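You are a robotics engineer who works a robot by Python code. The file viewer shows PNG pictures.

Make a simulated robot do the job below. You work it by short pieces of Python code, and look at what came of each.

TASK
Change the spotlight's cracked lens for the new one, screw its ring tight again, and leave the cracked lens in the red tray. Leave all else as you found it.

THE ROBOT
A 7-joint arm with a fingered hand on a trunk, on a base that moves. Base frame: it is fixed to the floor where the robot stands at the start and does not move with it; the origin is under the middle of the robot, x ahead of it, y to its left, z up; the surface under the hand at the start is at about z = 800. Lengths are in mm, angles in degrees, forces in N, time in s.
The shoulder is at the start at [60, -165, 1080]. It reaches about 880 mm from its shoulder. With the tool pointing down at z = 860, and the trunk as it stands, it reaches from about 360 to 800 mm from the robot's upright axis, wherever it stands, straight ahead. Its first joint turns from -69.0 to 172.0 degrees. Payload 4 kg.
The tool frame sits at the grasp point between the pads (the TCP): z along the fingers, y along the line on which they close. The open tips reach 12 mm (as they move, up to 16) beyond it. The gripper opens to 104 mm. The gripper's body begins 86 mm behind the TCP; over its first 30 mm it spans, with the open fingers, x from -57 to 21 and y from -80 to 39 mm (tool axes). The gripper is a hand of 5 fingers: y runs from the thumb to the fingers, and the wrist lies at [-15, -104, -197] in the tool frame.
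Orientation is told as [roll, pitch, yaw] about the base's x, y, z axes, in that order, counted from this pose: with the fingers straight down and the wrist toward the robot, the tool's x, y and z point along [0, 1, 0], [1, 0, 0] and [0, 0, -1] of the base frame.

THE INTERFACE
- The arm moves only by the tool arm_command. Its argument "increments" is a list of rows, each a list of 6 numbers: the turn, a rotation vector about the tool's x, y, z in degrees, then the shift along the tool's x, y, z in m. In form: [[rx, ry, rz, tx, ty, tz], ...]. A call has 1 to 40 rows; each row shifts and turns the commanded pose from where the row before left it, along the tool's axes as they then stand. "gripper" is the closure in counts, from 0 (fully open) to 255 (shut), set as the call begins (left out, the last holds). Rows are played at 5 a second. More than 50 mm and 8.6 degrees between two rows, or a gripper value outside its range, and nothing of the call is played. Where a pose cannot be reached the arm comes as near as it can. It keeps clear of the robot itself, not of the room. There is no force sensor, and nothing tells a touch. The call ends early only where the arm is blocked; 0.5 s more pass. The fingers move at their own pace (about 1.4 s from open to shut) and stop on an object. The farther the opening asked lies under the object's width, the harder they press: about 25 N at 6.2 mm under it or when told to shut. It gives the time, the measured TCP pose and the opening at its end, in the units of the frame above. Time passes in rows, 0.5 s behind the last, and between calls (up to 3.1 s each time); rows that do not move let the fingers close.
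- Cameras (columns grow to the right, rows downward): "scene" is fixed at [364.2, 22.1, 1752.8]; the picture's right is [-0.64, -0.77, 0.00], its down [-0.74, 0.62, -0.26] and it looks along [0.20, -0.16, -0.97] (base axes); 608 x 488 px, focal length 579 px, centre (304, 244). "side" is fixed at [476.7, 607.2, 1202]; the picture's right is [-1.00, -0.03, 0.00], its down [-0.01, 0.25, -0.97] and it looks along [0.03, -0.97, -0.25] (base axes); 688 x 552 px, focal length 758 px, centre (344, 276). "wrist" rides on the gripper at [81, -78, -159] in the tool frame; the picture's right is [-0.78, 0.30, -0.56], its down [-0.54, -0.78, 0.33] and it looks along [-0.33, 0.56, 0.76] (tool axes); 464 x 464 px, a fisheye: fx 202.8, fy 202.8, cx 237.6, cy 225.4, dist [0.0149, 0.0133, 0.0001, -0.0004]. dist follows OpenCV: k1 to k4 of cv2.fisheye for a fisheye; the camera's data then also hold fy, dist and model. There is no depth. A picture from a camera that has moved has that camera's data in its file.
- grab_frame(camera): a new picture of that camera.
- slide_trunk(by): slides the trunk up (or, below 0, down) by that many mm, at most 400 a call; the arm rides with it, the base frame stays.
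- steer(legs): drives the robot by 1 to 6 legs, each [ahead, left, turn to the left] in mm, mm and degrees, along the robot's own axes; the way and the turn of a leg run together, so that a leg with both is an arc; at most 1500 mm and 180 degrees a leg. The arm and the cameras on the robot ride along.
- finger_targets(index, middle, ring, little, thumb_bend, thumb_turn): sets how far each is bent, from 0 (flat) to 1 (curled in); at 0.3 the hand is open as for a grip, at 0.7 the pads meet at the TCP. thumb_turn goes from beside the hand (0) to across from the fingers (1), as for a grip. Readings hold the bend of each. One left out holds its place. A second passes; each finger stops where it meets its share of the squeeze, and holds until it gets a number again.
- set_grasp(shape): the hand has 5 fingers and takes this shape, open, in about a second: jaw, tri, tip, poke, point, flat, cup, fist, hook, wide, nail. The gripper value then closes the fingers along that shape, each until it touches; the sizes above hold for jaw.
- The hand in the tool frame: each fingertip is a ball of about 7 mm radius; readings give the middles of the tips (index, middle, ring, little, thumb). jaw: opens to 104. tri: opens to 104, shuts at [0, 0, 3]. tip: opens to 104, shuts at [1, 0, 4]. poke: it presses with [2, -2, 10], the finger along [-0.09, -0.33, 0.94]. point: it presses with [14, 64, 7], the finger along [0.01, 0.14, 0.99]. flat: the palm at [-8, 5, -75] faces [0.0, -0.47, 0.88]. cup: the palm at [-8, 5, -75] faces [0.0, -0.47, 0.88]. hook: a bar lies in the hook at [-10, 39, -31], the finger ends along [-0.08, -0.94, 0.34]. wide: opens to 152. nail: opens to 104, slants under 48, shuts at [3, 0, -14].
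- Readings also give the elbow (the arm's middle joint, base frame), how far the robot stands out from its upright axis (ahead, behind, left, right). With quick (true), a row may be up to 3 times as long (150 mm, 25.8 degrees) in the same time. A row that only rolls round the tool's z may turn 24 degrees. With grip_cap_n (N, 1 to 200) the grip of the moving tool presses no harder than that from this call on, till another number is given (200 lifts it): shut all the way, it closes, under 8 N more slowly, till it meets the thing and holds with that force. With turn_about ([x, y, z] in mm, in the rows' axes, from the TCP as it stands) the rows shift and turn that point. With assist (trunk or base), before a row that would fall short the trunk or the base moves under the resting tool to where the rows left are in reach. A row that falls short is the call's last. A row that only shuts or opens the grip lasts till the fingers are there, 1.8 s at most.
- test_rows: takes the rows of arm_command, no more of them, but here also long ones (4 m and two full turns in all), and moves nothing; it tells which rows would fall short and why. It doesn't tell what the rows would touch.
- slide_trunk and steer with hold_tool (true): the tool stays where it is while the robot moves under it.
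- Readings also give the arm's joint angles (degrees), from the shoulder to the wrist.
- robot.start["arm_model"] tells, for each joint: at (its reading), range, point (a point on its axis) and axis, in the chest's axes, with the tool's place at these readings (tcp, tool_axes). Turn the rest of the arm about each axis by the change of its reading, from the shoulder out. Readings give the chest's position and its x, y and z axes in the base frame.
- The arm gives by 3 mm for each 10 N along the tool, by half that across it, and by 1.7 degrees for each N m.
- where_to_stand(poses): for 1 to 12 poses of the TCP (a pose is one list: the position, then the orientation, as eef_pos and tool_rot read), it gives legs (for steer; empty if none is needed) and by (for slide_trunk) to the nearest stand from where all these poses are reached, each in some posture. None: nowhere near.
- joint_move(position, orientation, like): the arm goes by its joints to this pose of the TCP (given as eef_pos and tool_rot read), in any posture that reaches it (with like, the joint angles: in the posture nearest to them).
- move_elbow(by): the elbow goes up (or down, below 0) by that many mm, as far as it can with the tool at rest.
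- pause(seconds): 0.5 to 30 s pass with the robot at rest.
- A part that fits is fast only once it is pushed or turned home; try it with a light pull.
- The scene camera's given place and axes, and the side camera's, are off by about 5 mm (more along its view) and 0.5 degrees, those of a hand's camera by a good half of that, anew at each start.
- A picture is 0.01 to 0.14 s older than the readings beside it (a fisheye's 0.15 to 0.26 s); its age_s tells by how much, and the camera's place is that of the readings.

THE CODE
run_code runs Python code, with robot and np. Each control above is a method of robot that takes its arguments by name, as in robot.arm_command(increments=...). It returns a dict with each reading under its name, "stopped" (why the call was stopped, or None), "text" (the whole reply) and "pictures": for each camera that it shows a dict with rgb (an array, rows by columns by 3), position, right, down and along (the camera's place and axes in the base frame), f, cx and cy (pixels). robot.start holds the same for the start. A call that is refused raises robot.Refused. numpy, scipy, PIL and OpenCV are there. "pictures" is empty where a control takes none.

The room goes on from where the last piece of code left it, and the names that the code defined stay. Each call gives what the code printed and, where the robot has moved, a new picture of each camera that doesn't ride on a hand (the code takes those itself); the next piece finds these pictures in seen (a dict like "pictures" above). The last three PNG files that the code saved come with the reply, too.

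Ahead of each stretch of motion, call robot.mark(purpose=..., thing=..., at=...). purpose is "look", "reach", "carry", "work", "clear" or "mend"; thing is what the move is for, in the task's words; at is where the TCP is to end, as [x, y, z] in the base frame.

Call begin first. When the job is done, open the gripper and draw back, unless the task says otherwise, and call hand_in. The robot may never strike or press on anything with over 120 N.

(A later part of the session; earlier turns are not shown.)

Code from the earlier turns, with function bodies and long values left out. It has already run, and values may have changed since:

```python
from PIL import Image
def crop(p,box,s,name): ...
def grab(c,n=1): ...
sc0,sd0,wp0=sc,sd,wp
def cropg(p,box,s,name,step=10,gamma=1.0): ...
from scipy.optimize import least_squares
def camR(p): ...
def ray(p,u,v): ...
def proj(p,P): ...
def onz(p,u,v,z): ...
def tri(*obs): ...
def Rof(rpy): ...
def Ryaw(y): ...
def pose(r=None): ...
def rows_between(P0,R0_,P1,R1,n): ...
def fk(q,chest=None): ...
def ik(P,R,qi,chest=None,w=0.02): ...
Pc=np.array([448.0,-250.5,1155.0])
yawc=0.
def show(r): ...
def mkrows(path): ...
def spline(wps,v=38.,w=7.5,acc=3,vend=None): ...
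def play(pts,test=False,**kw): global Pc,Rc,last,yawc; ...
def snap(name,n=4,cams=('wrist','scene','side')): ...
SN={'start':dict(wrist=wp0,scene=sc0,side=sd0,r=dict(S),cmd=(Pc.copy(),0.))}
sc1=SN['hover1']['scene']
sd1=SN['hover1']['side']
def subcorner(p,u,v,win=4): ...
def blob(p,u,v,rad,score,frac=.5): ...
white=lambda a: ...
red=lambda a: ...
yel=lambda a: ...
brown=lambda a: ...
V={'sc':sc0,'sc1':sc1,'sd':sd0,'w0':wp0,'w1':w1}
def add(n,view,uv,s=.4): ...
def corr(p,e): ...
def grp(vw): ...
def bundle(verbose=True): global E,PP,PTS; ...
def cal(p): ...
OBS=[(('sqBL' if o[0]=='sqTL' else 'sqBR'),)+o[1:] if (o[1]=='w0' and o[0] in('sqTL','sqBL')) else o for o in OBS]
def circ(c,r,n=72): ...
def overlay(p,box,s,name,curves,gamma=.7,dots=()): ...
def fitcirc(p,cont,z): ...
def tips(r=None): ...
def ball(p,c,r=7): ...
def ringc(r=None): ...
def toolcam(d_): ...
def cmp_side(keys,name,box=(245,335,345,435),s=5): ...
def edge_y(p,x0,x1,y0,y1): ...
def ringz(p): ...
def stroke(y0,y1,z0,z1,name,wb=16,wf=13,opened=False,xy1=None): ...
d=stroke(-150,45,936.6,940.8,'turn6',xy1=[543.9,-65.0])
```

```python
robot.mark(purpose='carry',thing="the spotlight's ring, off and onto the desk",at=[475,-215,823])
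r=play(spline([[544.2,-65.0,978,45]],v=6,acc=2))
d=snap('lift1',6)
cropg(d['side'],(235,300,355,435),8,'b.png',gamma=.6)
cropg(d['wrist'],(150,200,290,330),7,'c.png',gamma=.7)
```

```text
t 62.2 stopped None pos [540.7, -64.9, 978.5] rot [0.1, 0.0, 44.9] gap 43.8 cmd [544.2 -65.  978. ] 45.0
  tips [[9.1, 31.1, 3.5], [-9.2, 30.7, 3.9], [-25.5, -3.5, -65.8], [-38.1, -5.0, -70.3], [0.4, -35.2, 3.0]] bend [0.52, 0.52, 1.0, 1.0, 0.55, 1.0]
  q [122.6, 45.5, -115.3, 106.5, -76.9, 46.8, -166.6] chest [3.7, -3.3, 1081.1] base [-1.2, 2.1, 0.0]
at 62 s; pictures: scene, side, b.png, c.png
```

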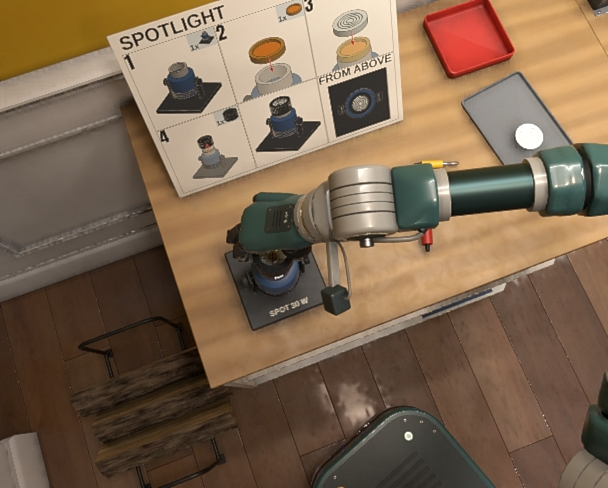

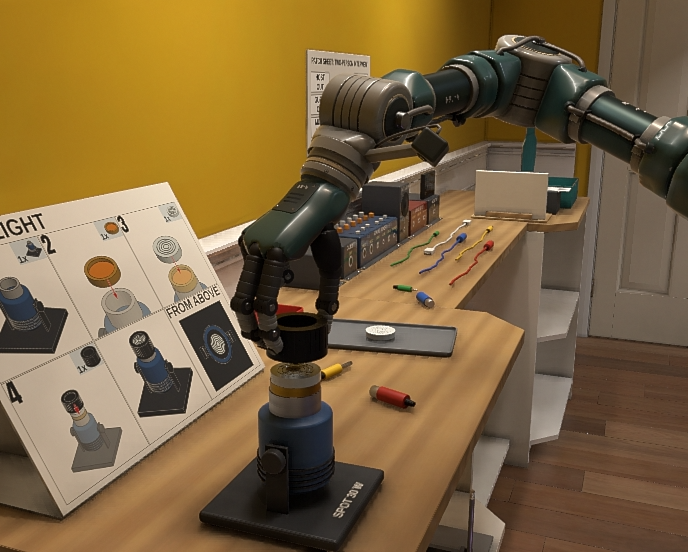

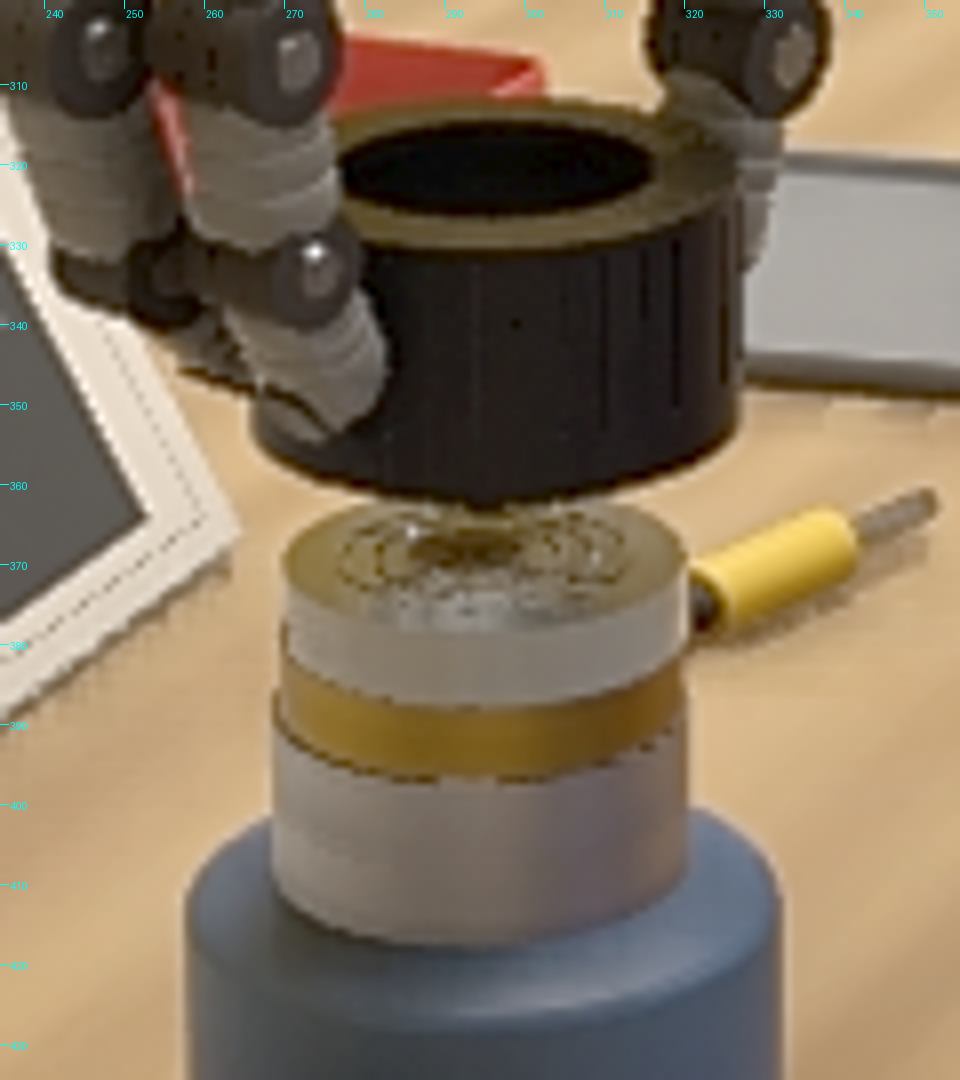

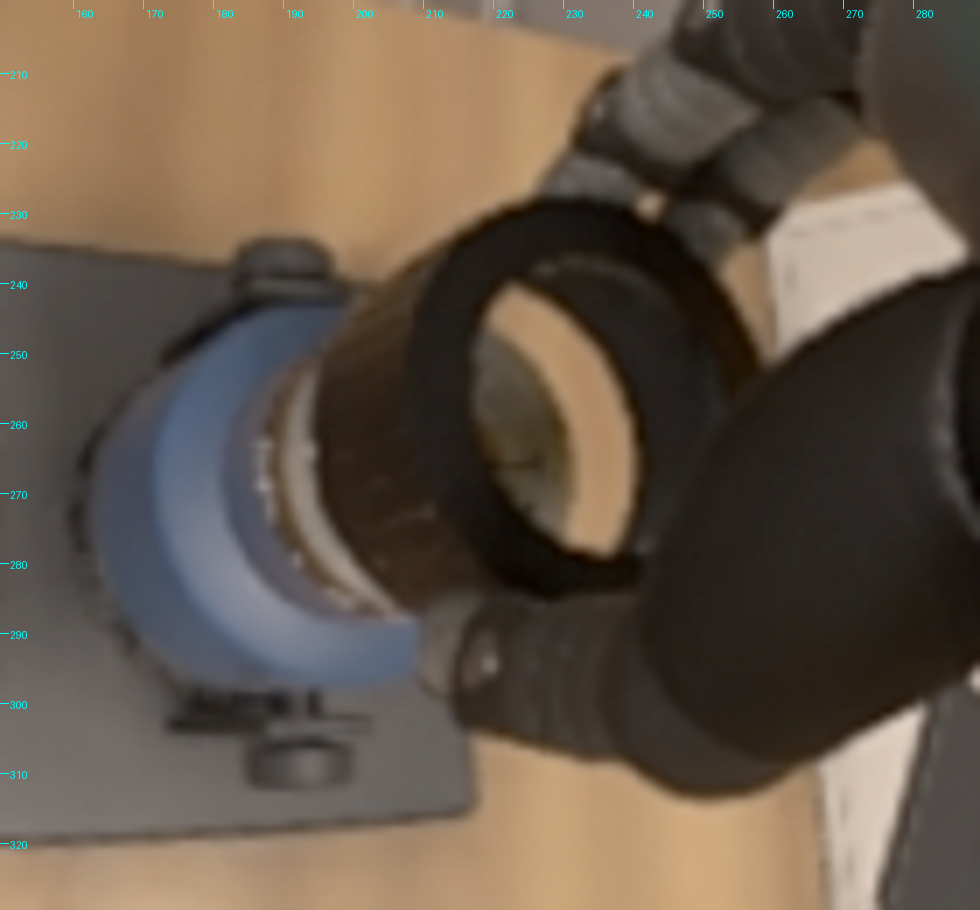

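```python
def sheet_of(keys,name):
    ims=[]
    for k in keys:
        p=SN[k]['wrist']; im=overlay(p,(0,0,464,464),1.5,None,[],gamma=.9,dots=list(PTS.values())); ims.append(im)
    W=Image.new('RGB',(696*2,696*((len(ims)+1)//2)))
    for i,im in enumerate(ims): W.paste(im,(696*(i%2),696*(i//2)))
    W.save(name)
sheet_of(['turn1a','turn4','turn4o','lift1'],'a.png')
```

```text
at 62 s; pictures: a.png
```

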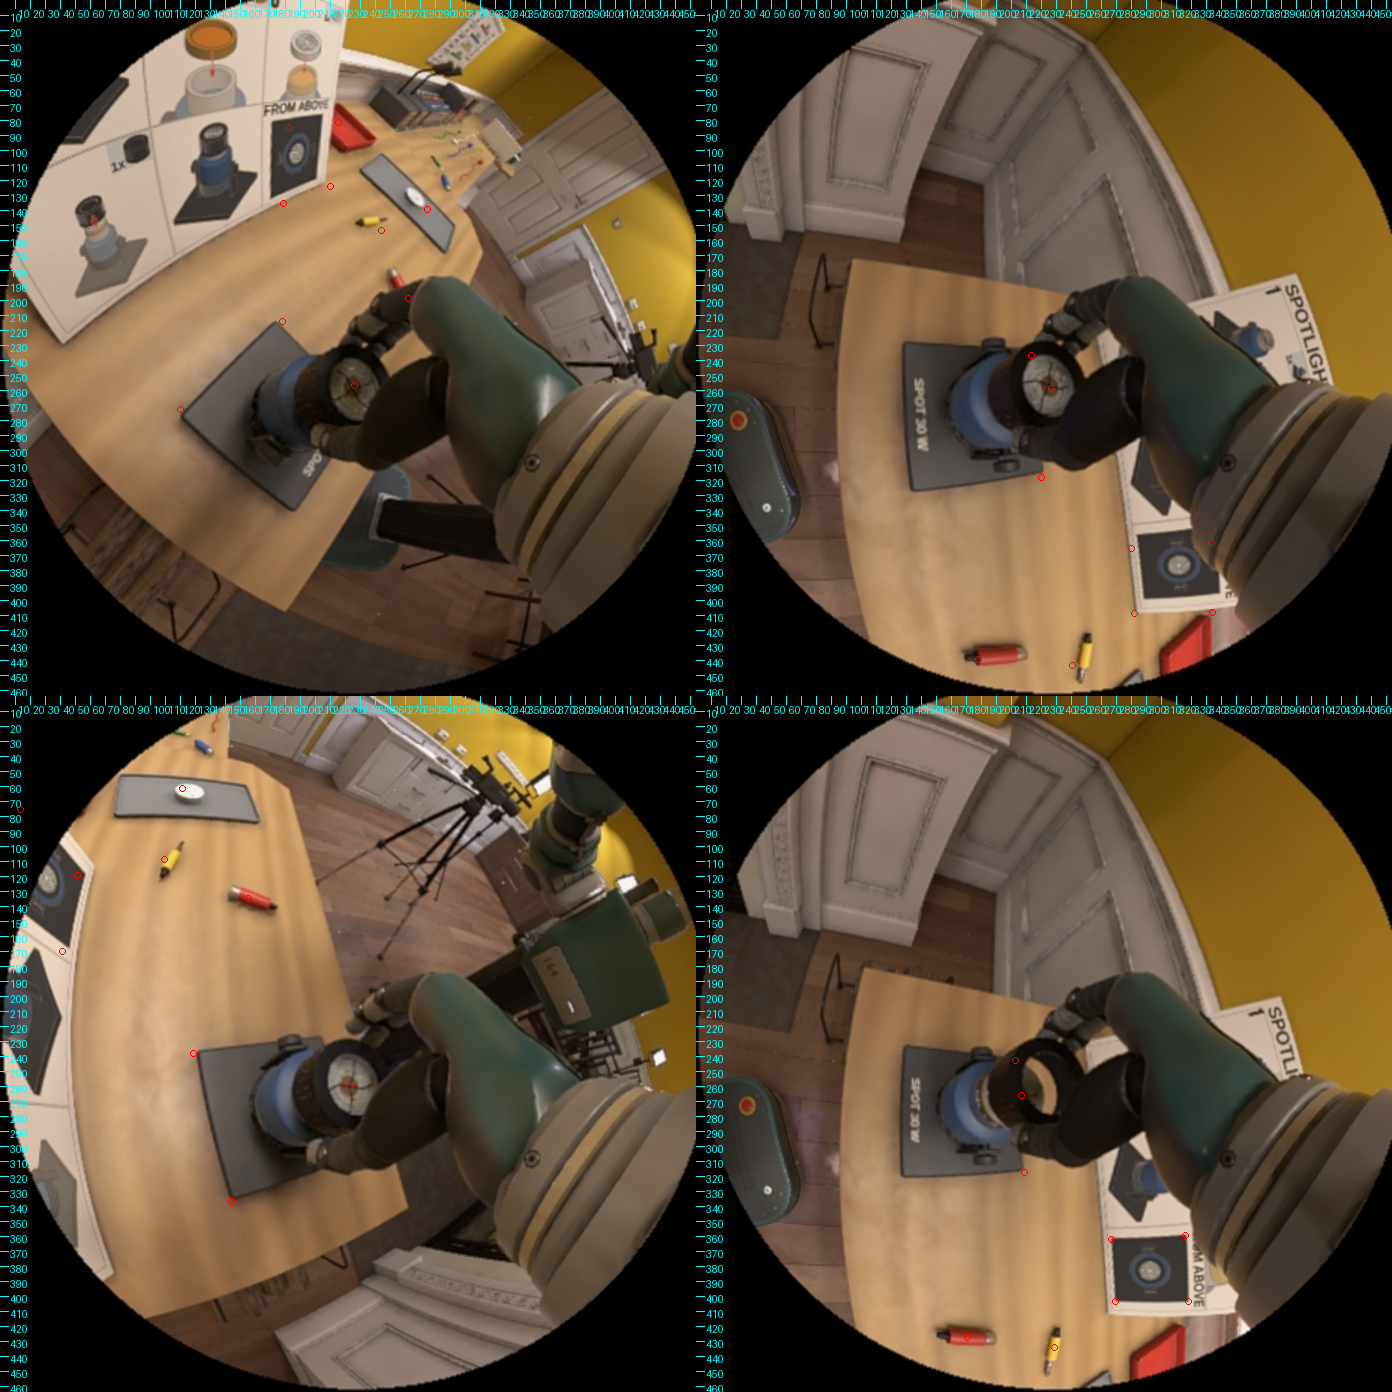

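```python
g=robot.grab_frame(camera='wrist'); print(g['text'],g['taken'],g['pictures']['wrist']['age_s'],g['pictures']['wrist']['position'],SN['lift1']['wrist']['position'])
d2=snap('lift1b',6)
for k in ('lift1','lift1b'):
    w_=SN[k]['wrist']; print(blob(w_,181,427,22,red)[0],subcorner(w_,277,361,3),subcorner(w_,279,403,3), ringz(SN[k]['side']),edge_y(SN[k]['side'],290,300,305,316))
sheet_of(['down1','grip1','open3','open4'],'a.png')
```

```text
taken  0.208 [ 429.6  -60.8 1138.2] [ 429.6  -60.8 1138.2]
[179.86 426.92] [276.4  360.98] [279.34 402.92] (np.float64(396.8934430275378), np.float64(354.31894080813066)) 314.40865375849984
[179.87 426.93] [276.39 360.98] [279.33 402.93] (np.float64(396.8934430275378), np.float64(351.42249361482317)) 314.4074491537414
at 62 s; pictures: a.png
```

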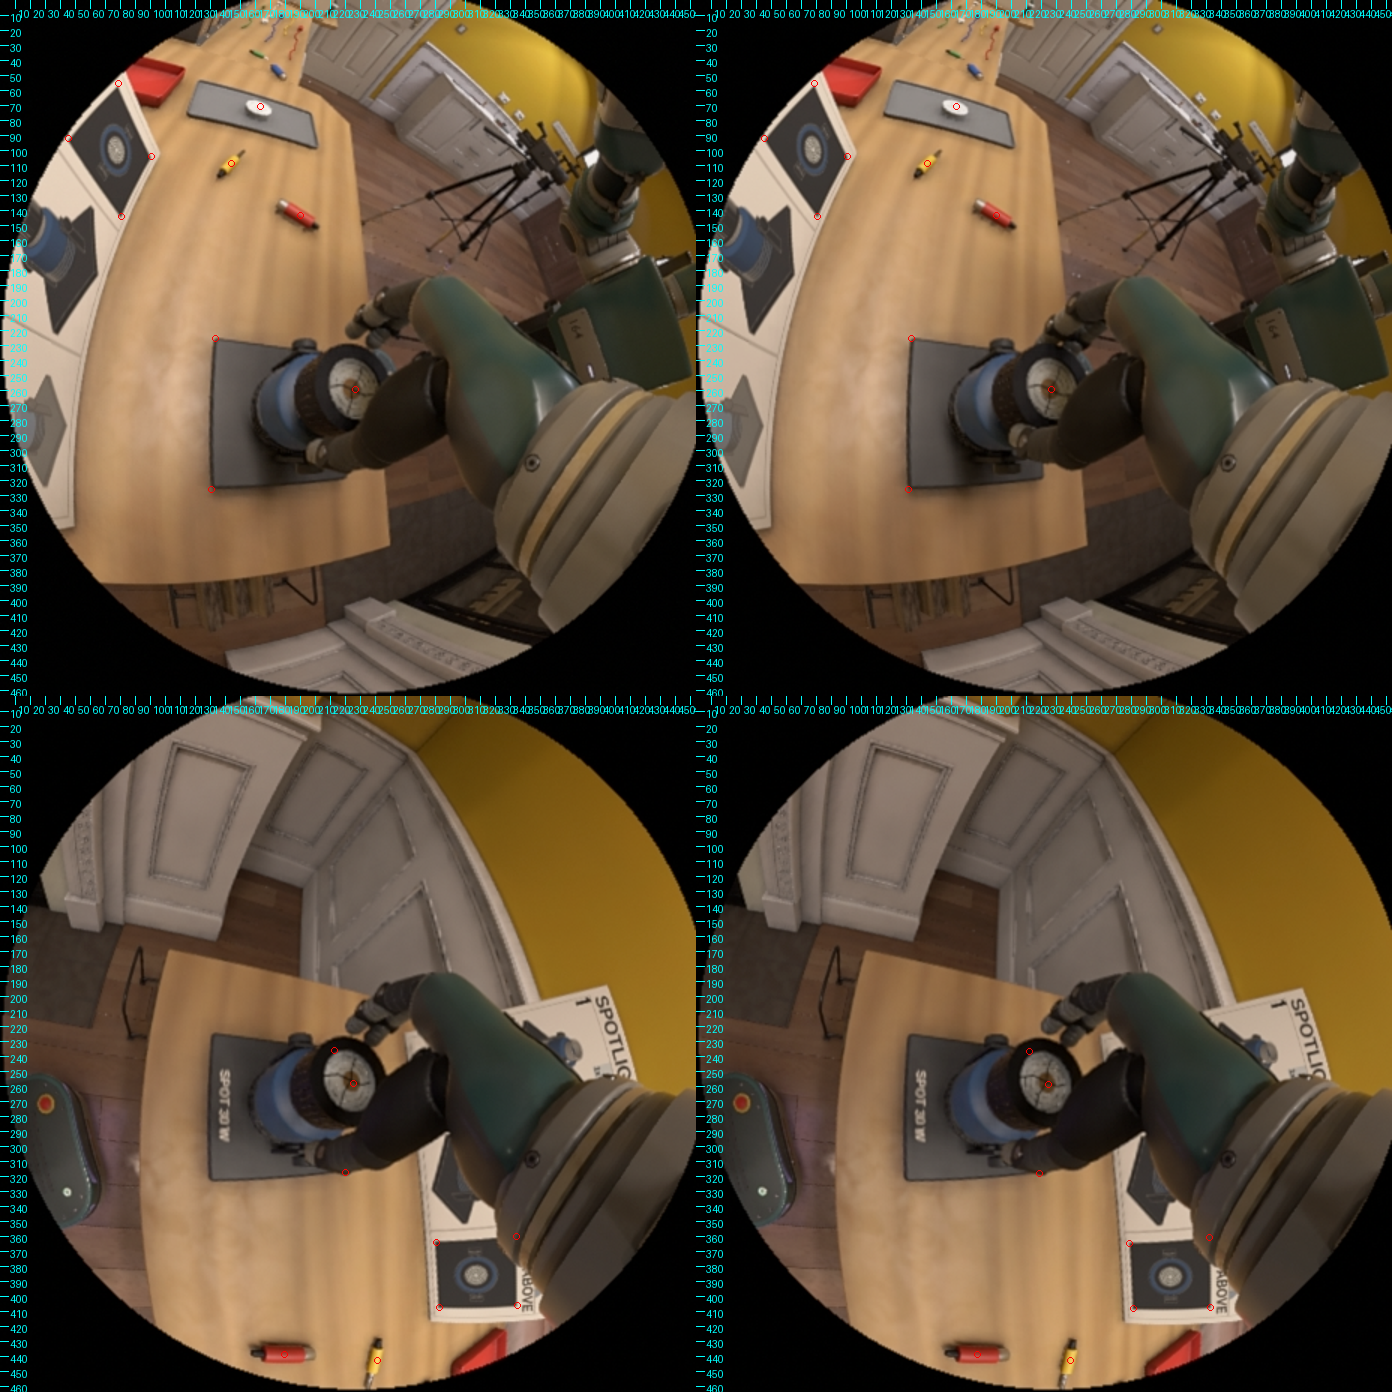

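```python
VS={'w0':(.3,.08),'w1':(3,1.)}
def autoadd(key,names,sig=(.3,.08)):
    p=SN[key]['wrist']; V[key]=p; VS[key]=sig; q=cal(p)
    for n in names:
        u,v=proj(q,PTS[n]); dist=np.linalg.norm(PTS[n]-q['position']); ppm=203/dist
        if n.startswith('sq'): uv=subcorner(p,u,v,3); s=.4
        elif n=='redplug': uv=blob(p,u,v,int(40*ppm)+3,red)[0]; s=.6
        elif n=='yelplug': uv=blob(p,u,v,int(30*ppm)+3,yel)[0]; s=.5
        elif n=='newlens': uv=blob(p,u,v,int(36*ppm)+3,white)[0]; s=.4
        elif n=='spot': uv=blob(p,u,v,int(7*ppm)+1,brown)[0]; s=.3
        print(key,n,uv,(uv-[u,v]).round(1))
        if np.linalg.norm(uv-[u,v])<4: add(n,key,uv,s)
autoadd('grip1',['spot','newlens','redplug','yelplug','sqBL','sqBR','sqTR'])
autoadd('open3',['spot','redplug','yelplug','sqBL','sqBR','sqTR'])
autoadd('open4',['spot','redplug','yelplug','sqBL','sqBR','sqTR'])
autoadd('lift1',['redplug','yelplug','sqBL','sqBR','sqTR','sqTL'],(.7,.12))
def bundle(verbose=False):
    global E,PTS,PP,EV
    names=sorted({o[0] for o in OBS}); wv=[k for k in V if grp(k)==2]; nw=len(wv)
    X0=np.array([PTS[n] if n in PTS else tri(*[(V[o[1]],*o[2]) for o in OBS if o[0]==n])[0] for n in names])
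    sg=np.array([[VS[k][0]]*3+[VS[k][1]]*3 for k in wv])
    def f(x):
        E_=x[:18].reshape(3,6); pp=x[18:20]; ev=x[20:20+6*nw].reshape(-1,6); X=x[20+6*nw:].reshape(-1,3)
        Vc={k:corr(V[k],E_[grp(k)]+(ev[wv.index(k)] if k in wv else 0)) for k in V}
        res=[(proj(Vc[o[1]],X[names.index(o[0])])-o[2]+(pp if grp(o[1])==2 else -.5))/o[3] for o in OBS]
        return np.r_[np.ravel(res),np.ravel(E_/np.array([[4,4,7,.4,.4,.4],[4,4,7,.4,.4,.4],[2.5,2.5,3.5,.25,.25,.25]])),(pp+.25)/.3,np.ravel(ev/sg)]
    s=least_squares(f,np.r_[np.zeros(20+6*nw),X0.ravel()],loss='soft_l1',f_scale=2)
    E=s.x[:18].reshape(3,6); PP=s.x[18:20]; EV=dict(zip(wv,s.x[20:20+6*nw].reshape(-1,6))); PTS=dict(zip(names,s.x[20+6*nw:].reshape(-1,3)))
    sdv=np.sqrt(np.diag(np.linalg.inv(s.jac.T@s.jac)))
    print(E,PP,'\n',sdv[:18].reshape(3,6)); 
    for k in wv: print(k,EV[k])
    for i,n in enumerate(names):
        print(n,PTS[n],sdv[20+6*nw+3*i:23+6*nw+3*i],[(o[1],tuple((s.fun[2*j:2*j+2]*o[3]).round(1).tolist())) for j,o in enumerate(OBS) if o[0]==n] if verbose else '')
def grp(vw): return 0 if vw in('sc','sc1') else 1 if vw=='sd' else 2
bundle(True)
qs,qd=cal(sc1),cal(sd0)
print('sheet foot',tri((cal(sc0),181,197),(qd,63,517)),tri((cal(sc0),402,120),(qd,264.5,366.5)))
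print('plate corners',tri((cal(sc0),223.6,253.6),(qd,198.5,513)),tri((cal(sc0),252.2,330),(qd,337,542)),tri((cal(sc0),330.5,299),(qd,383.5,470.5)))
```

```text
grip1 spot [235.81 258.98] [-0.9 -0.1]
grip1 newlens [172.57  70.91] [-0.5  0.5]
grip1 redplug [199.92 143.52] [-0.2  0.5]
grip1 yelplug [153.53 109.04] [-0.5  0.6]
grip1 sqBL [ 80.38 144.07] [-0.1  0.5]
grip1 sqBR [100.44 104.53] [-0.2  0.8]
grip1 sqTR [78.41 55.38] [0. 0.]
open3 spot [233.84 256.35] [-1.5 -1.2]
open3 redplug [188.25 437.99] [-0.8 -0.8]
open3 yelplug [249.28 441.96] [-2.1 -0.3]
open3 sqBL [289.6  363.27] [-0.6 -0.4]
open3 sqBR [291.89 407.3 ] [-0.7 -0.2]
open3 sqTR [344.4  405.86] [-0.2 -0.1]
open4 spot [233.38 257.32] [-1.1 -1. ]
open4 redplug [186.96 438.23] [-0.3 -0.2]
open4 yelplug [247.94 442.5 ] [-1.5 -0. ]
open4 sqBL [288.64 364.13] [-0.  -0.2]
open4 sqBR [290.88 408.35] [0.  0.2]
open4 sqTR [343.11 407.14] [0.4 0.2]
lift1 redplug [179.86 426.92] [-0.6 -0.1]
lift1 yelplug [237.71 433.84] [-1.1  0.1]
lift1 sqBL [276.4  360.99] [ 0.  -0.5]
lift1 sqBR [279.34 402.92] [ 0.4 -0.1]
lift1 sqTR [328.46 402.82] [ 0.9 -0.3]
lift1 sqTL [328.41 359.97] [2.3 0.7]
[[-1.63 -1.41  0.26  0.18  0.29  0.05]
 [ 2.63 -0.18 -1.44 -0.42 -0.11 -0.19]
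 [ 3.05  3.18  2.08  0.11  0.06 -0.01]] [-0.28 -0.3 ] 
 [[2.81 2.85 3.85 0.19 0.18 0.17]
 [1.98 2.76 3.43 0.13 0.15 0.19]
 [1.54 0.96 2.13 0.13 0.12 0.12]]
w0 [-0.01 -0.01 -0.06  0.01  0.   -0.02]
w1 [ 0.05 -0.8   0.55  0.23  0.17 -0.01]
grip1 [ 0.02  0.01 -0.    0.01 -0.01  0.  ]
open3 [ 0.11  0.01 -0.06  0.03 -0.05  0.05]
open4 [-0.03  0.    0.05 -0.03  0.02 -0.01]
lift1 [-0.28  0.23  0.45 -0.01  0.08 -0.03]
newlens [ 452.56 -560.39  814.98] [1.38 2.09 3.38] [('sc1', (0.0, -0.0)), ('sd', (-0.1, 0.0)), ('w0', (-0.1, 0.0)), ('w1', (0.0, -0.1)), ('grip1', (0.2, 0.1))]
plA [631.93 -18.6  806.02] [1.28 1.15 5.93] [('sc', (-0.0, 0.0)), ('w1', (0.0, -0.0))]
plB [ 587.54 -150.39  810.19] [1.09 1.19 4.49] [('sc', (0.2, -0.2)), ('w1', (0.2, 0.5)), ('w0', (0.4, -0.0))]
redplug [ 440.55 -304.22  808.99] [0.88 1.16 3.14] [('sc', (-0.0, -0.0)), ('sd', (0.2, -0.2)), ('w0', (-0.1, -0.1)), ('w1', (-0.3, -0.3)), ('grip1', (-0.3, -0.1)), ('open3', (-0.3, 0.1)), ('open4', (-0.4, -0.2)), ('lift1', (0.3, -0.2))]
spot [545.47 -62.97 940.36] [0.35 0.29 2.69] [('sc', (0.0, -0.1)), ('sd', (-0.0, 0.1)), ('w0', (-0.2, -0.2)), ('w1', (-0.0, -0.0)), ('grip1', (0.1, 0.0)), ('open3', (0.0, 0.0)), ('open4', (0.0, 0.0))]
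sqBL [ 668.2  -298.91  816.25] [0.92 1.21 3.1 ] [('w0', (0.2, 0.1)), ('sc', (-0.2, 0.2)), ('sd', (-0.0, 0.2)), ('w1', (0.3, 0.3)), ('grip1', (-0.1, -0.1)), ('open3', (0.1, -0.0)), ('open4', (-0.0, 0.0)), ('lift1', (0.3, 0.3))]
sqBR [ 634.25 -395.55  816.54] [1.04 1.58 3.15] [('sc', (0.0, 0.4)), ('sd', (-0.1, 0.1)), ('w1', (-0.1, 0.1)), ('w0', (0.3, -0.1)), ('grip1', (0.0, -0.4)), ('open3', (0.1, 0.0)), ('open4', (-0.2, -0.2)), ('lift1', (-0.1, 0.1))]
sqTL [ 716.3  -316.35  906.54] [1.15 1.57 3.04] [('sc', (0.1, -0.4)), ('sd', (0.1, -0.3)), ('w1', (-0.1, -0.3)), ('lift1', (-1.3, -0.6))]
sqTR [ 682.44 -411.26  906.87] [1.15 1.74 2.97] [('sc', (-0.3, -0.0)), ('sd', (0.0, -0.1)), ('w1', (-0.0, -0.2)), ('grip1', (-0.1, 0.2)), ('open3', (0.1, 0.1)), ('open4', (0.0, -0.0)), ('lift1', (-0.2, 0.4))]
yelplug [ 524.79 -395.06  809.19] [0.99 1.5  3.19] [('sc', (0.1, 0.2)), ('w0', (0.1, 0.5)), ('w1', (0.1, 0.4)), ('grip1', (0.0, 0.3)), ('open3', (0.4, -0.0)), ('open4', (0.3, -0.1)), ('lift1', (0.5, -0.1))]
sheet foot (array([760.54, -24.17, 803.43]), [array([-0.3, -0.3]), array([0.8, 0.2])]) (array([ 620.77, -414.37,  806.37]), [array([-0. , -0.1]), array([0.1, 0. ])])
plate corners (array([629.91, -18.36, 813.6 ]), [array([-0. , -0.1]), array([0.2, 0. ])]) (array([499.43,  24.33, 813.77]), [array([0.2, 0.2]), array([-0.5, -0.1])]) (array([ 456.48, -105.5 ,  812.35]), [array([0.3, 0.3]), array([-0.7, -0.1])])
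at 62 s; pictures: none, as the robot has not moved
```

```python
def hold(n=2): return [np.r_[Pc,yawc]]*n
def go(wps,settle=2,v=38.,w=7.5,acc=3,slow=None,**kw):
    """slow: (waypoint, speed) for a last gentle stretch"""
    global Pc,yawc
    pts=list(spline(wps,v=v,w=w,acc=acc))
    if slow is not None:
        a=pts[-1]; b=np.array(slow[0],float); n=max(1,int(np.ceil(np.linalg.norm((b-a)[:3])/slow[1])))
        pts+=[a+(b-a)*(i+1)/n for i in range(n)]
    pts+=[pts[-1]]*settle
    t=robot.test_rows(increments=mkrows([(np.array(a[:3],float),Ryaw(a[3])) for a in pts]))
    if 'would fall short' in t: print('NOT MOVED',t['text']); return None
    return play(pts,**kw)
RS=np.array([472.,-217.])
r=go([[505,-150,980,20],[*RS,900,0],[*RS,832,0]],v=30,slow=([*RS,820.5,0],4),settle=1)
d=snap('ringdown')
cropg(d['side'],(290,340,420,480),7,'b.png',gamma=.6)
cropg(d['wrist'],(150,200,290,330),7,'c.png',gamma=.7)
```

```text
t 65.5 stopped None pos [470.3, -216.5, 821.6] rot [0.2, 0.1, 0.1] gap 43.8 cmd [ 472.  -217.   820.5] 0.0
  tips [[9.1, 31.1, 3.5], [-9.2, 30.7, 3.9], [-25.5, -3.5, -65.8], [-38.1, -5.0, -70.3], [-0.9, -34.5, 2.9]] bend [0.52, 0.52, 1.0, 1.0, 0.55, 1.0]
  q [109.9, 70.1, -124.8, 129.9, -132.4, 58.1, -105.7] chest [1.4, -3.4, 1079.1] base [-1.2, 2.1, 0.0]
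at 66 s; pictures: scene, side, b.png, c.png
```

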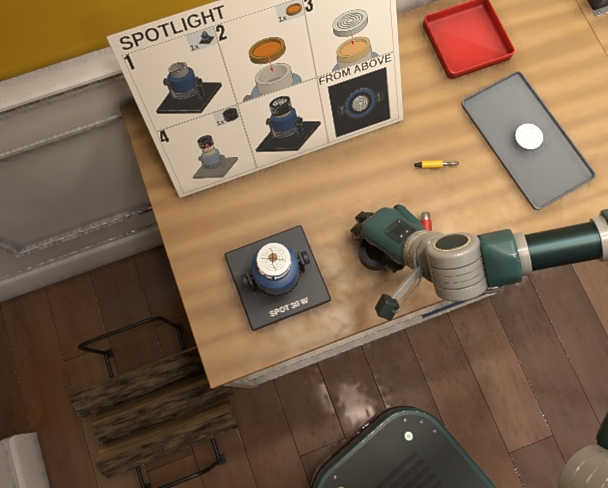

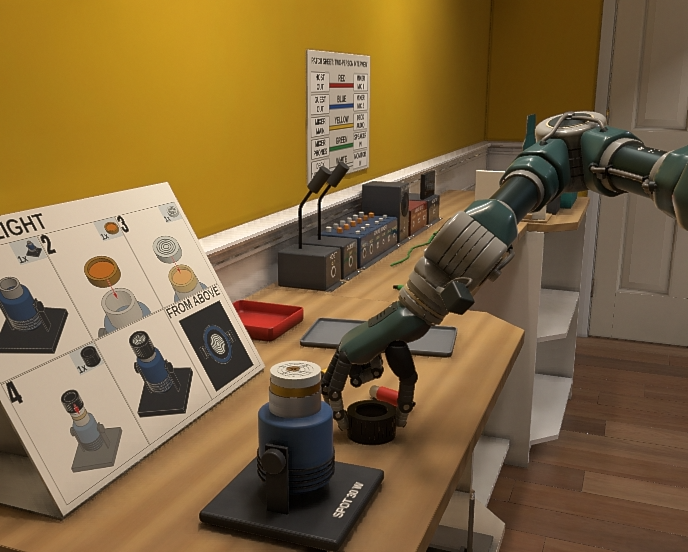

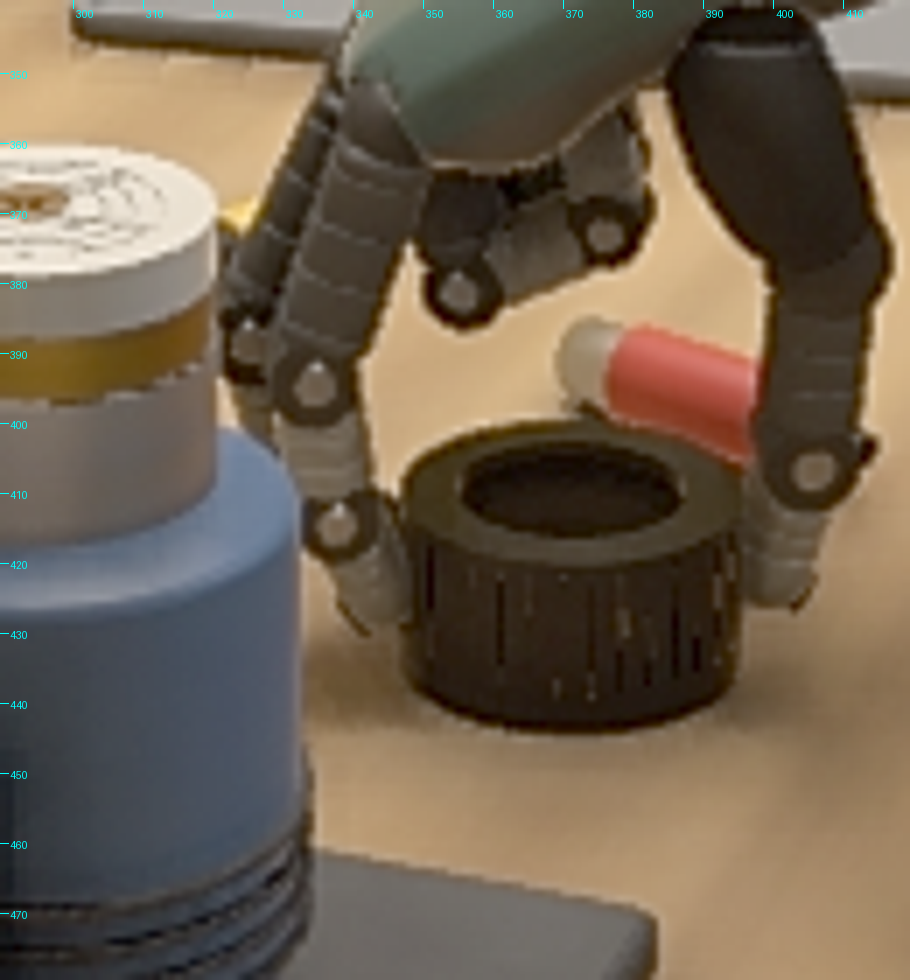

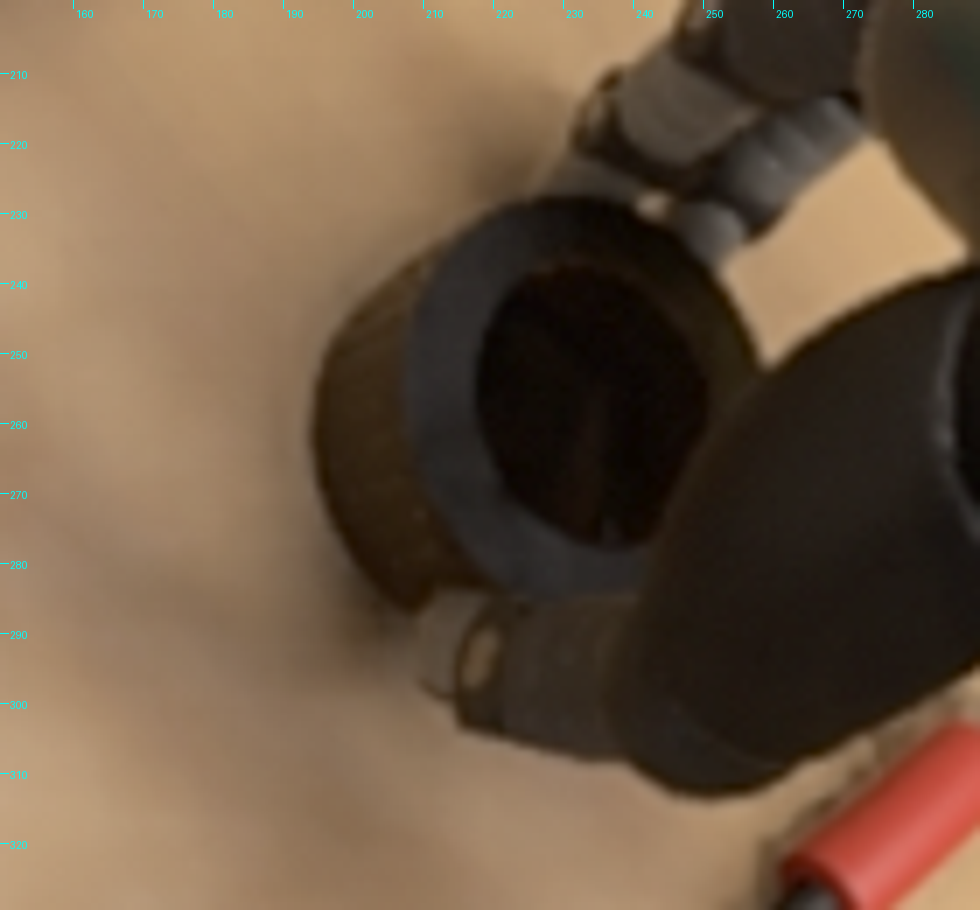

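```python
from scipy.ndimage import map_coordinates
d=snap('ringdown',10)
def edges(p,P3,N2=None,rng=2.0,sign=0,chan=None):
    """for 3D curve points, find the strongest edge along the image normal; returns pixel points, normals, strength"""
    q=cal(p); uv=proj(q,P3); t=np.gradient(uv,axis=0); t/=np.linalg.norm(t,axis=1)[:,None]; n=np.c_[t[:,1],-t[:,0]]
    a=p['rgb'].astype(float) if chan is None else chan(p['rgb'].astype(float))[...,None]
    ss=np.arange(-rng-1,rng+1.01,.1); out=[];st=[]
    for u,nn,tt in zip(uv,n,t):
        pr=0
        for k in (-.7,0,.7):
            xy=u+k*tt+ss[:,None]*nn
            pr=pr+np.array([map_coordinates(a[...,c],[xy[:,1],xy[:,0]],order=1,mode='nearest') for c in range(a.shape[2])]).T/3
        g=pr[10:]-pr[:-10]; gs=ss[5:-5]
        m=np.linalg.norm(g,axis=1) if sign==0 else np.maximum(0,sign*g.mean(1))
        i=np.argmax(np.where(np.abs(gs)<=rng,m,0)); w=np.maximum(m-.6*m[i],0)*(np.abs(gs-gs[i])<1.2)
        out.append(u+nn*((gs*w).sum()/max(w.sum(),1e-9))); st.append(m[i])
    return np.array(out),n,np.array(st)
def arc(c,r,a0,a1,n=25):
    a=np.radians(np.linspace(a0,a1,n)); return np.c_[c[0]+r*np.cos(a),c[1]+r*np.sin(a),np.full(n,c[2])]
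def sil(p,c,r,z0,z1,side,n=6):
    v=cal(p)['position'][:2]-np.array(c[:2]); D=np.linalg.norm(v); a=np.arctan2(v[1],v[0])+side*np.arccos(r/D)
    return np.c_[np.full(n,c[0]+r*np.cos(a)),np.full(n,c[1]+r*np.sin(a)),np.linspace(z0,z1,n)]
def fitmodel(x0,curves,prior=None,it=3,rng=2.0):
    """curves: list of (picture, function x->3D points[, dict for edges])"""
    x=np.array(x0,float); prior=np.full(len(x),10.) if prior is None else np.array(prior,float)
    for k in range(it):
        M=[edges(c[0],c[1](x),rng=rng if k==0 else 1.2,**(c[2] if len(c)>2 else {})) for c in curves]
        def f(y): return np.r_[np.concatenate([((proj(cal(c[0]),c[1](y))-m[0])*m[1]).sum(1)/.3 for c,m in zip(curves,M)]),(y-x0)/prior]
        s=least_squares(f,x,loss='cauchy'); x=s.x
    i=0;st=[]
    for m in M: rr=s.fun[i:i+len(m[0])]*.3; i+=len(m[0]); st.append((round(float(np.median(rr)),2),round(float(np.std(rr)),2)))
    print('fit',x,'+-',np.sqrt(np.diag(np.linalg.inv(s.jac.T@s.jac))),st); return x
sdp,scp=d['side'],d['scene']
L=fitmodel([542,-63,940.4,24],[(scp,lambda x:arc(x,x[3],0,360,50)),(sdp,lambda x:arc(x,x[3],200,340)),(sdp,lambda x:arc(x,x[3],30,160)),
   (sdp,lambda x:sil(sdp,x,x[3],x[2]-7,x[2]-1,-1)),(sdp,lambda x:sil(sdp,x,x[3],x[2]-7,x[2]-1,1))])
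zb=fitmodel([931.4],[(sdp,lambda x:arc([L[0],L[1],x[0]],L[3],40,150))])
zf=fitmodel([922.4],[(sdp,lambda x:arc([L[0],L[1],x[0]],L[3]+.3,40,150))])
F=fitmodel([542.5,24.3],[(sdp,lambda x:sil(sdp,[x[0],-63],x[1],924,930,-1)),(sdp,lambda x:sil(sdp,[x[0],-63],x[1],924,930,1))])
N=fitmodel([542.5,25],[(sdp,lambda x:sil(sdp,[x[0],-63],x[1],905,920,-1,12)),(sdp,lambda x:sil(sdp,[x[0],-63],x[1],905,920,1,12))])
B=fitmodel([542.5,36],[(sdp,lambda x:sil(sdp,[x[0],-63],x[1],870,892,-1,12)),(sdp,lambda x:sil(sdp,[x[0],-63],x[1],870,892,1,12))])
cv_=[circ(L,L[3]),arc([L[0],L[1],zb[0]],L[3],0,180),arc([L[0],L[1],zf[0]],L[3],0,180)]
overlay(sdp,(250,350,340,430),11,'a.png',cv_,gamma=.8); overlay(scp,(240,230,310,300),13,'b.png',cv_[:1],gamma=.8)
```

```text
fit [542.02 -63.22 940.01  24.25] +- [0.14 0.18 0.1  0.1 ] [(0.07, 0.32), (-0.09, 0.17), (-0.11, 0.32), (1.07, 0.34), (0.25, 0.19)]
fit [931.1] +- [0.11] [(-0.03, 0.39)]
fit [921.45] +- [0.11] [(-0.04, 0.59)]
fit [541.73  24.18] +- [0.1 0.1] [(0.01, 0.43), (0.01, 0.35)]
fit [542.45  24.8 ] +- [0.08 0.08] [(-0.01, 0.39), (-0.04, 0.44)]
fit [542.47  35.92] +- [0.07 0.07] [(-0.01, 0.1), (0.01, 0.42)]
at 66 s; pictures: a.png, b.png
```

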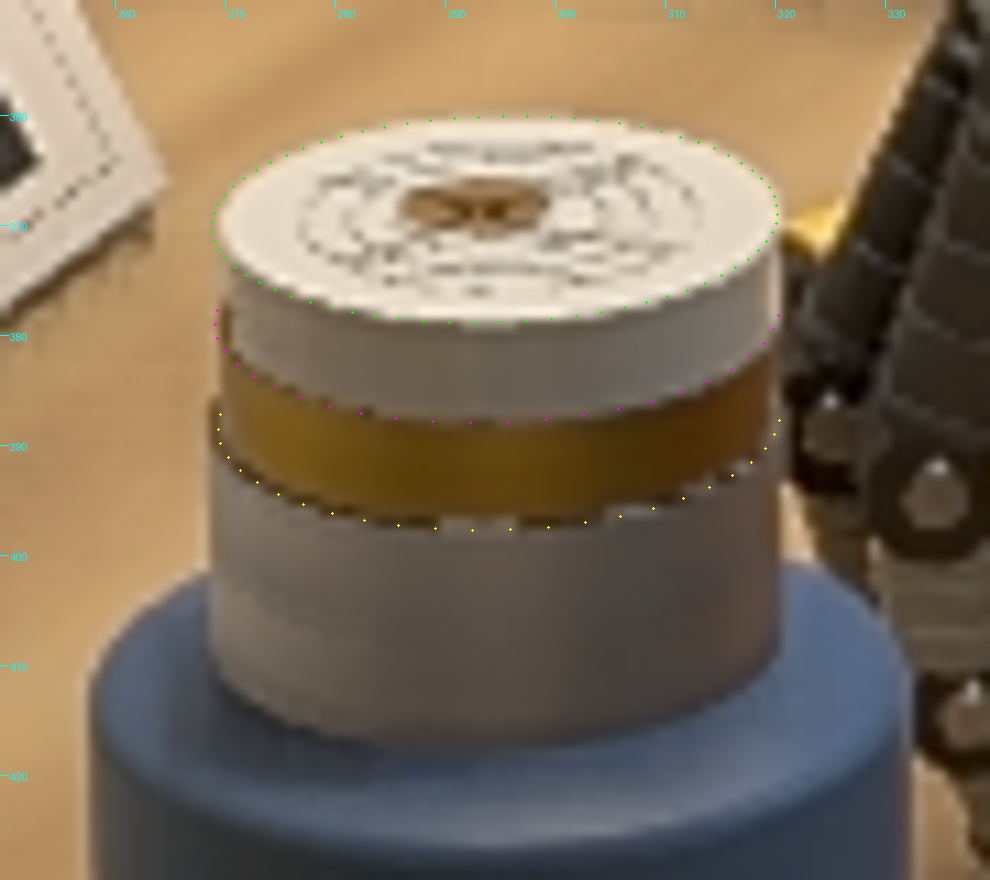

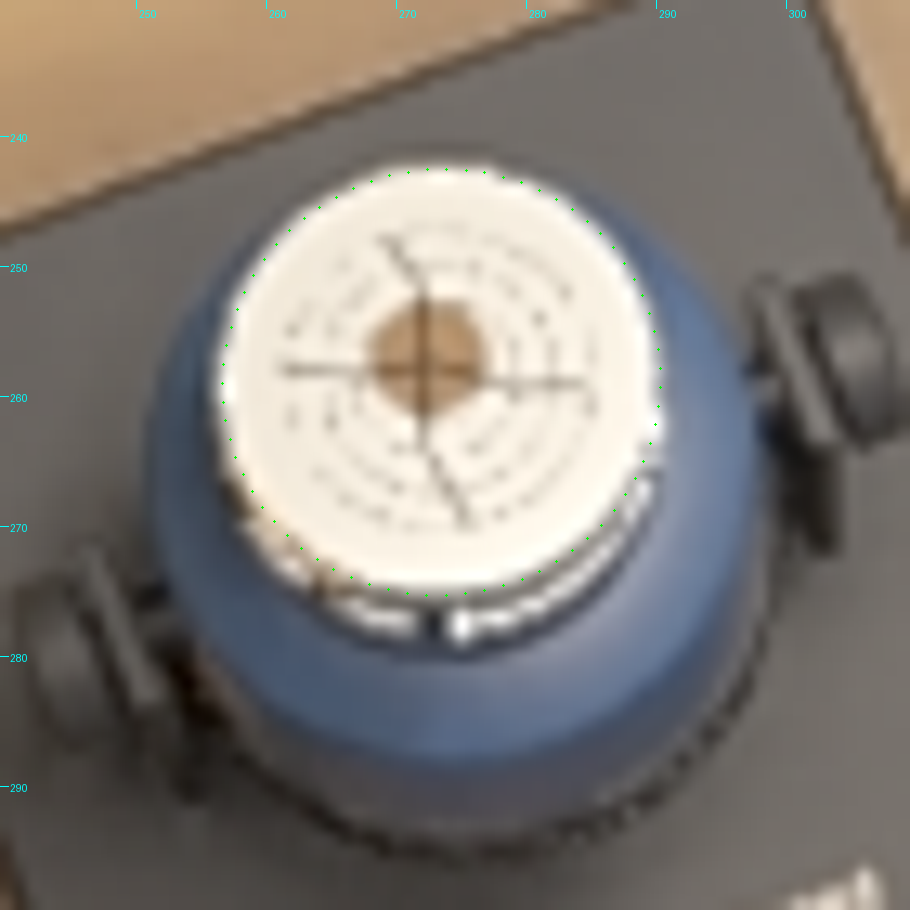

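```python
AX0=fitmodel([542.4,-63,942.5,19.3,29],[(sc0,lambda x:arc(x,x[3],0,360,50)),(sd0,lambda x:arc(x,x[4],200,340)),(sd0,lambda x:sil(sd0,x,x[4],x[2]-28,x[2]-12,-1)),(sd0,lambda x:sil(sd0,x,x[4],x[2]-28,x[2]-12,1))])
robot.mark(purpose='clear',thing="the spotlight's ring",at=[472,-217,880])
r=play(hold(1),gripper=75)
robot.mark(purpose='reach',thing="the cracked lens",at=[542,-63,940])
r=go([[*RS,880,0],[495,-165,985,0],[543.6,-64.8,985,0],[543.6,-64.8,950,0]],v=30,slow=([543.6,-64.8,941.5,0],5))
d=snap('atlens',8)
T_=tips(); overlay(d['side'],(235,320,355,420),8,'a.png',[ball(sd1,T_[i]) for i in (0,1,4)],gamma=.7)
overlay(d['wrist'],(170,200,290,320),8,'b.png',[circ([541.7,-63.2,940],24)]+[ball(d['wrist'],T_[i]) for i in (0,1,4)],gamma=.7)
```

```text
fit [542.54 -62.12 942.78  19.41  28.97] +- [0.08 0.1  0.11 0.07 0.13] [(0.01, 0.1), (-0.01, 0.12), (0.11, 0.33), (0.73, 0.4)]
t 67.2 stopped None pos [470.4, -216.7, 821.3] rot [0.2, 0.1, 0.1] gap 74.4 cmd [ 472.  -217.   820.5] 0.0
  tips [[8.6, 43.2, 4.6], [-8.9, 42.6, 5.0], [-25.8, -7.4, -55.5], [-36.0, -7.8, -61.8], [-0.1, -44.7, 3.0]] bend [0.41, 0.42, 0.95, 0.97, 0.41, 0.99]
  q [109.9, 70.1, -124.8, 129.9, -132.5, 58.0, -105.8] chest [1.3, -3.3, 1079.1] base [-1.2, 2.1, 0.0]
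t 70.8 stopped None pos [541.8, -62.6, 942.2] rot [0.2, 0.1, 0.1] gap 74.4 cmd [543.6 -64.8 941.5] 0.0
  tips [[8.6, 43.2, 4.6], [-8.9, 42.6, 5.0], [-24.4, -6.7, -54.9], [-36.0, -7.8, -61.8], [-0.1, -44.7, 3.0]] bend [0.41, 0.42, 0.95, 0.96, 0.41, 0.99]
  q [117.5, 38.9, -112.3, 114.9, -109.9, 68.0, -98.7] chest [3.2, -3.3, 1081.5] base [-1.2, 2.1, 0.0]
at 71 s; pictures: scene, side, a.png, b.png
```

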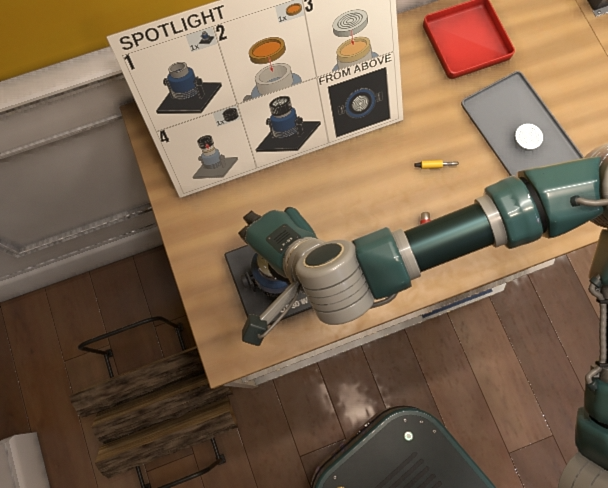

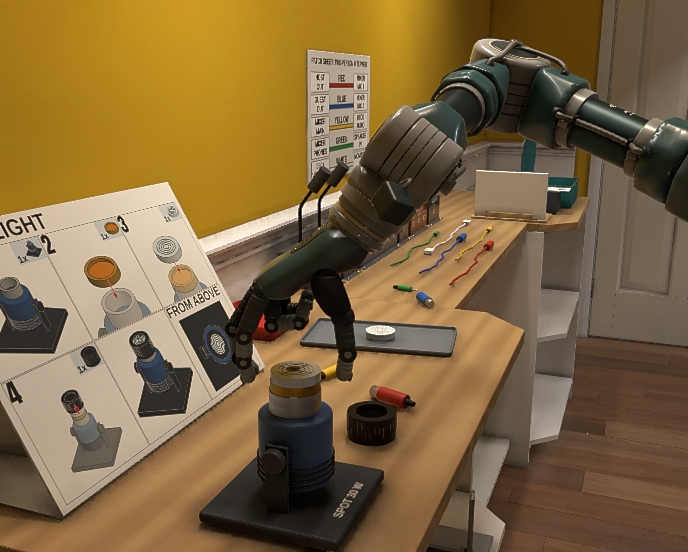

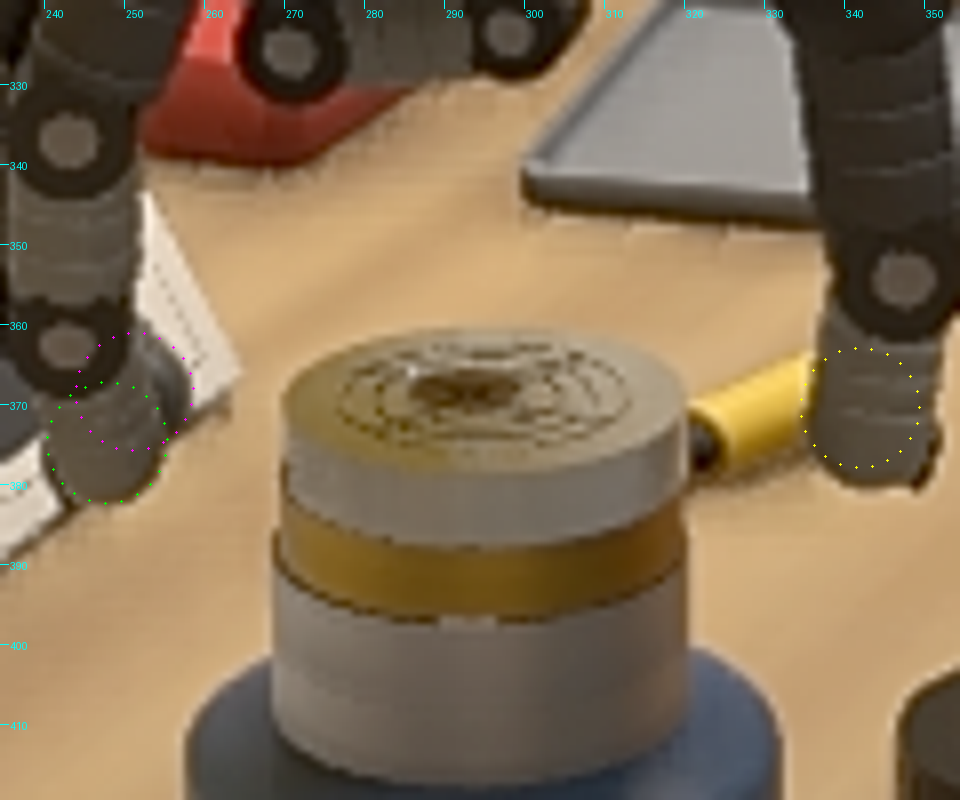

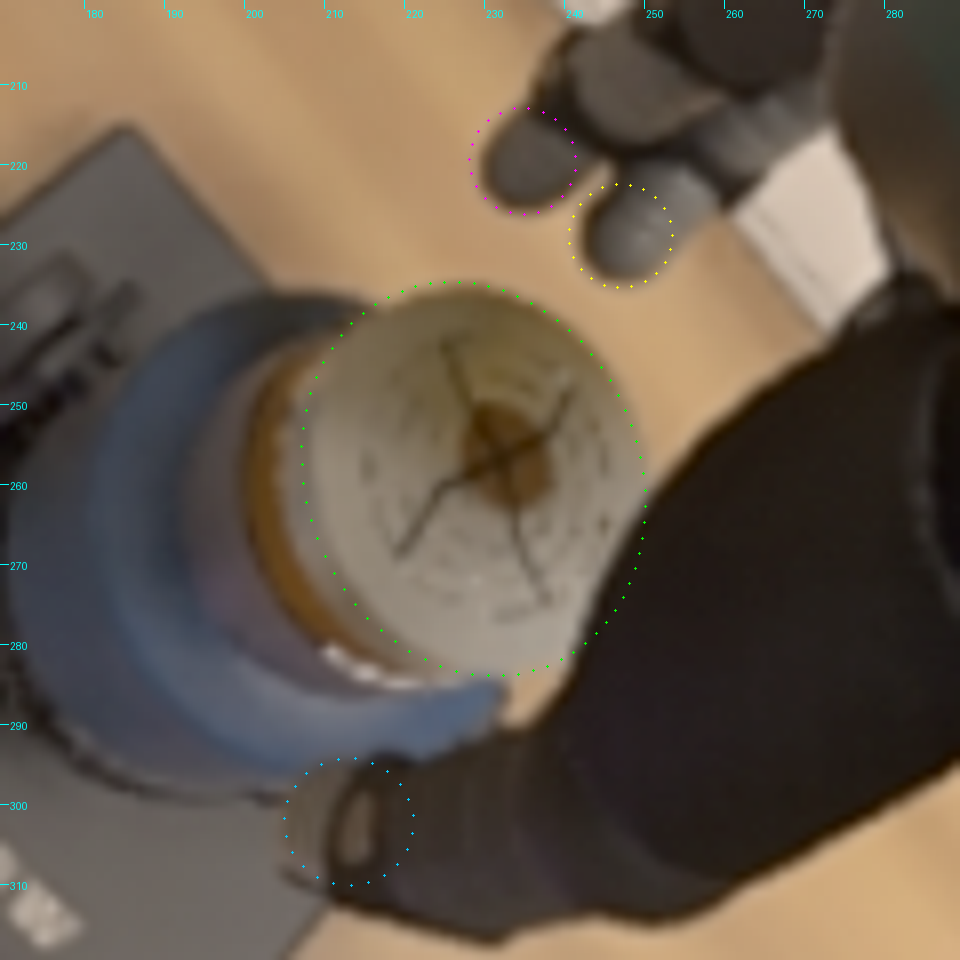

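```python
r=play([[543.6,-64.8,940.6,0]]*3,gripper=255,grip_cap_n=6)
d=snap('lensgrip',8); print(ringc())
T_=tips(); overlay(d['side'],(235,320,355,420),8,'a.png',[ball(sd1,T_[i]) for i in (0,1,4)],gamma=.7)
overlay(d['wrist'],(170,200,290,320),8,'b.png',[circ([541.7,-63.2,940],24)],gamma=.7)
```

```text
t 73.3 stopped None pos [541.2, -64.5, 940.7] rot [0.1, 0.0, 0.1] gap 41.1 cmd [543.6 -64.8 940.6] 0.0
  tips [[9.1, 26.7, 3.6], [-9.0, 25.9, 3.5], [-24.1, -7.1, -63.2], [-36.1, -8.0, -68.3], [-0.5, -29.9, 3.4]] bend [0.54, 0.55, 1.0, 1.0, 0.53, 1.0]
  q [117.5, 39.1, -112.4, 115.0, -110.0, 68.0, -98.8] chest [3.6, -3.6, 1081.5] base [-1.2, 2.1, 0.0]
[ 1.26 -1.08 28.87]
at 73 s; pictures: scene, side, a.png, b.png
```

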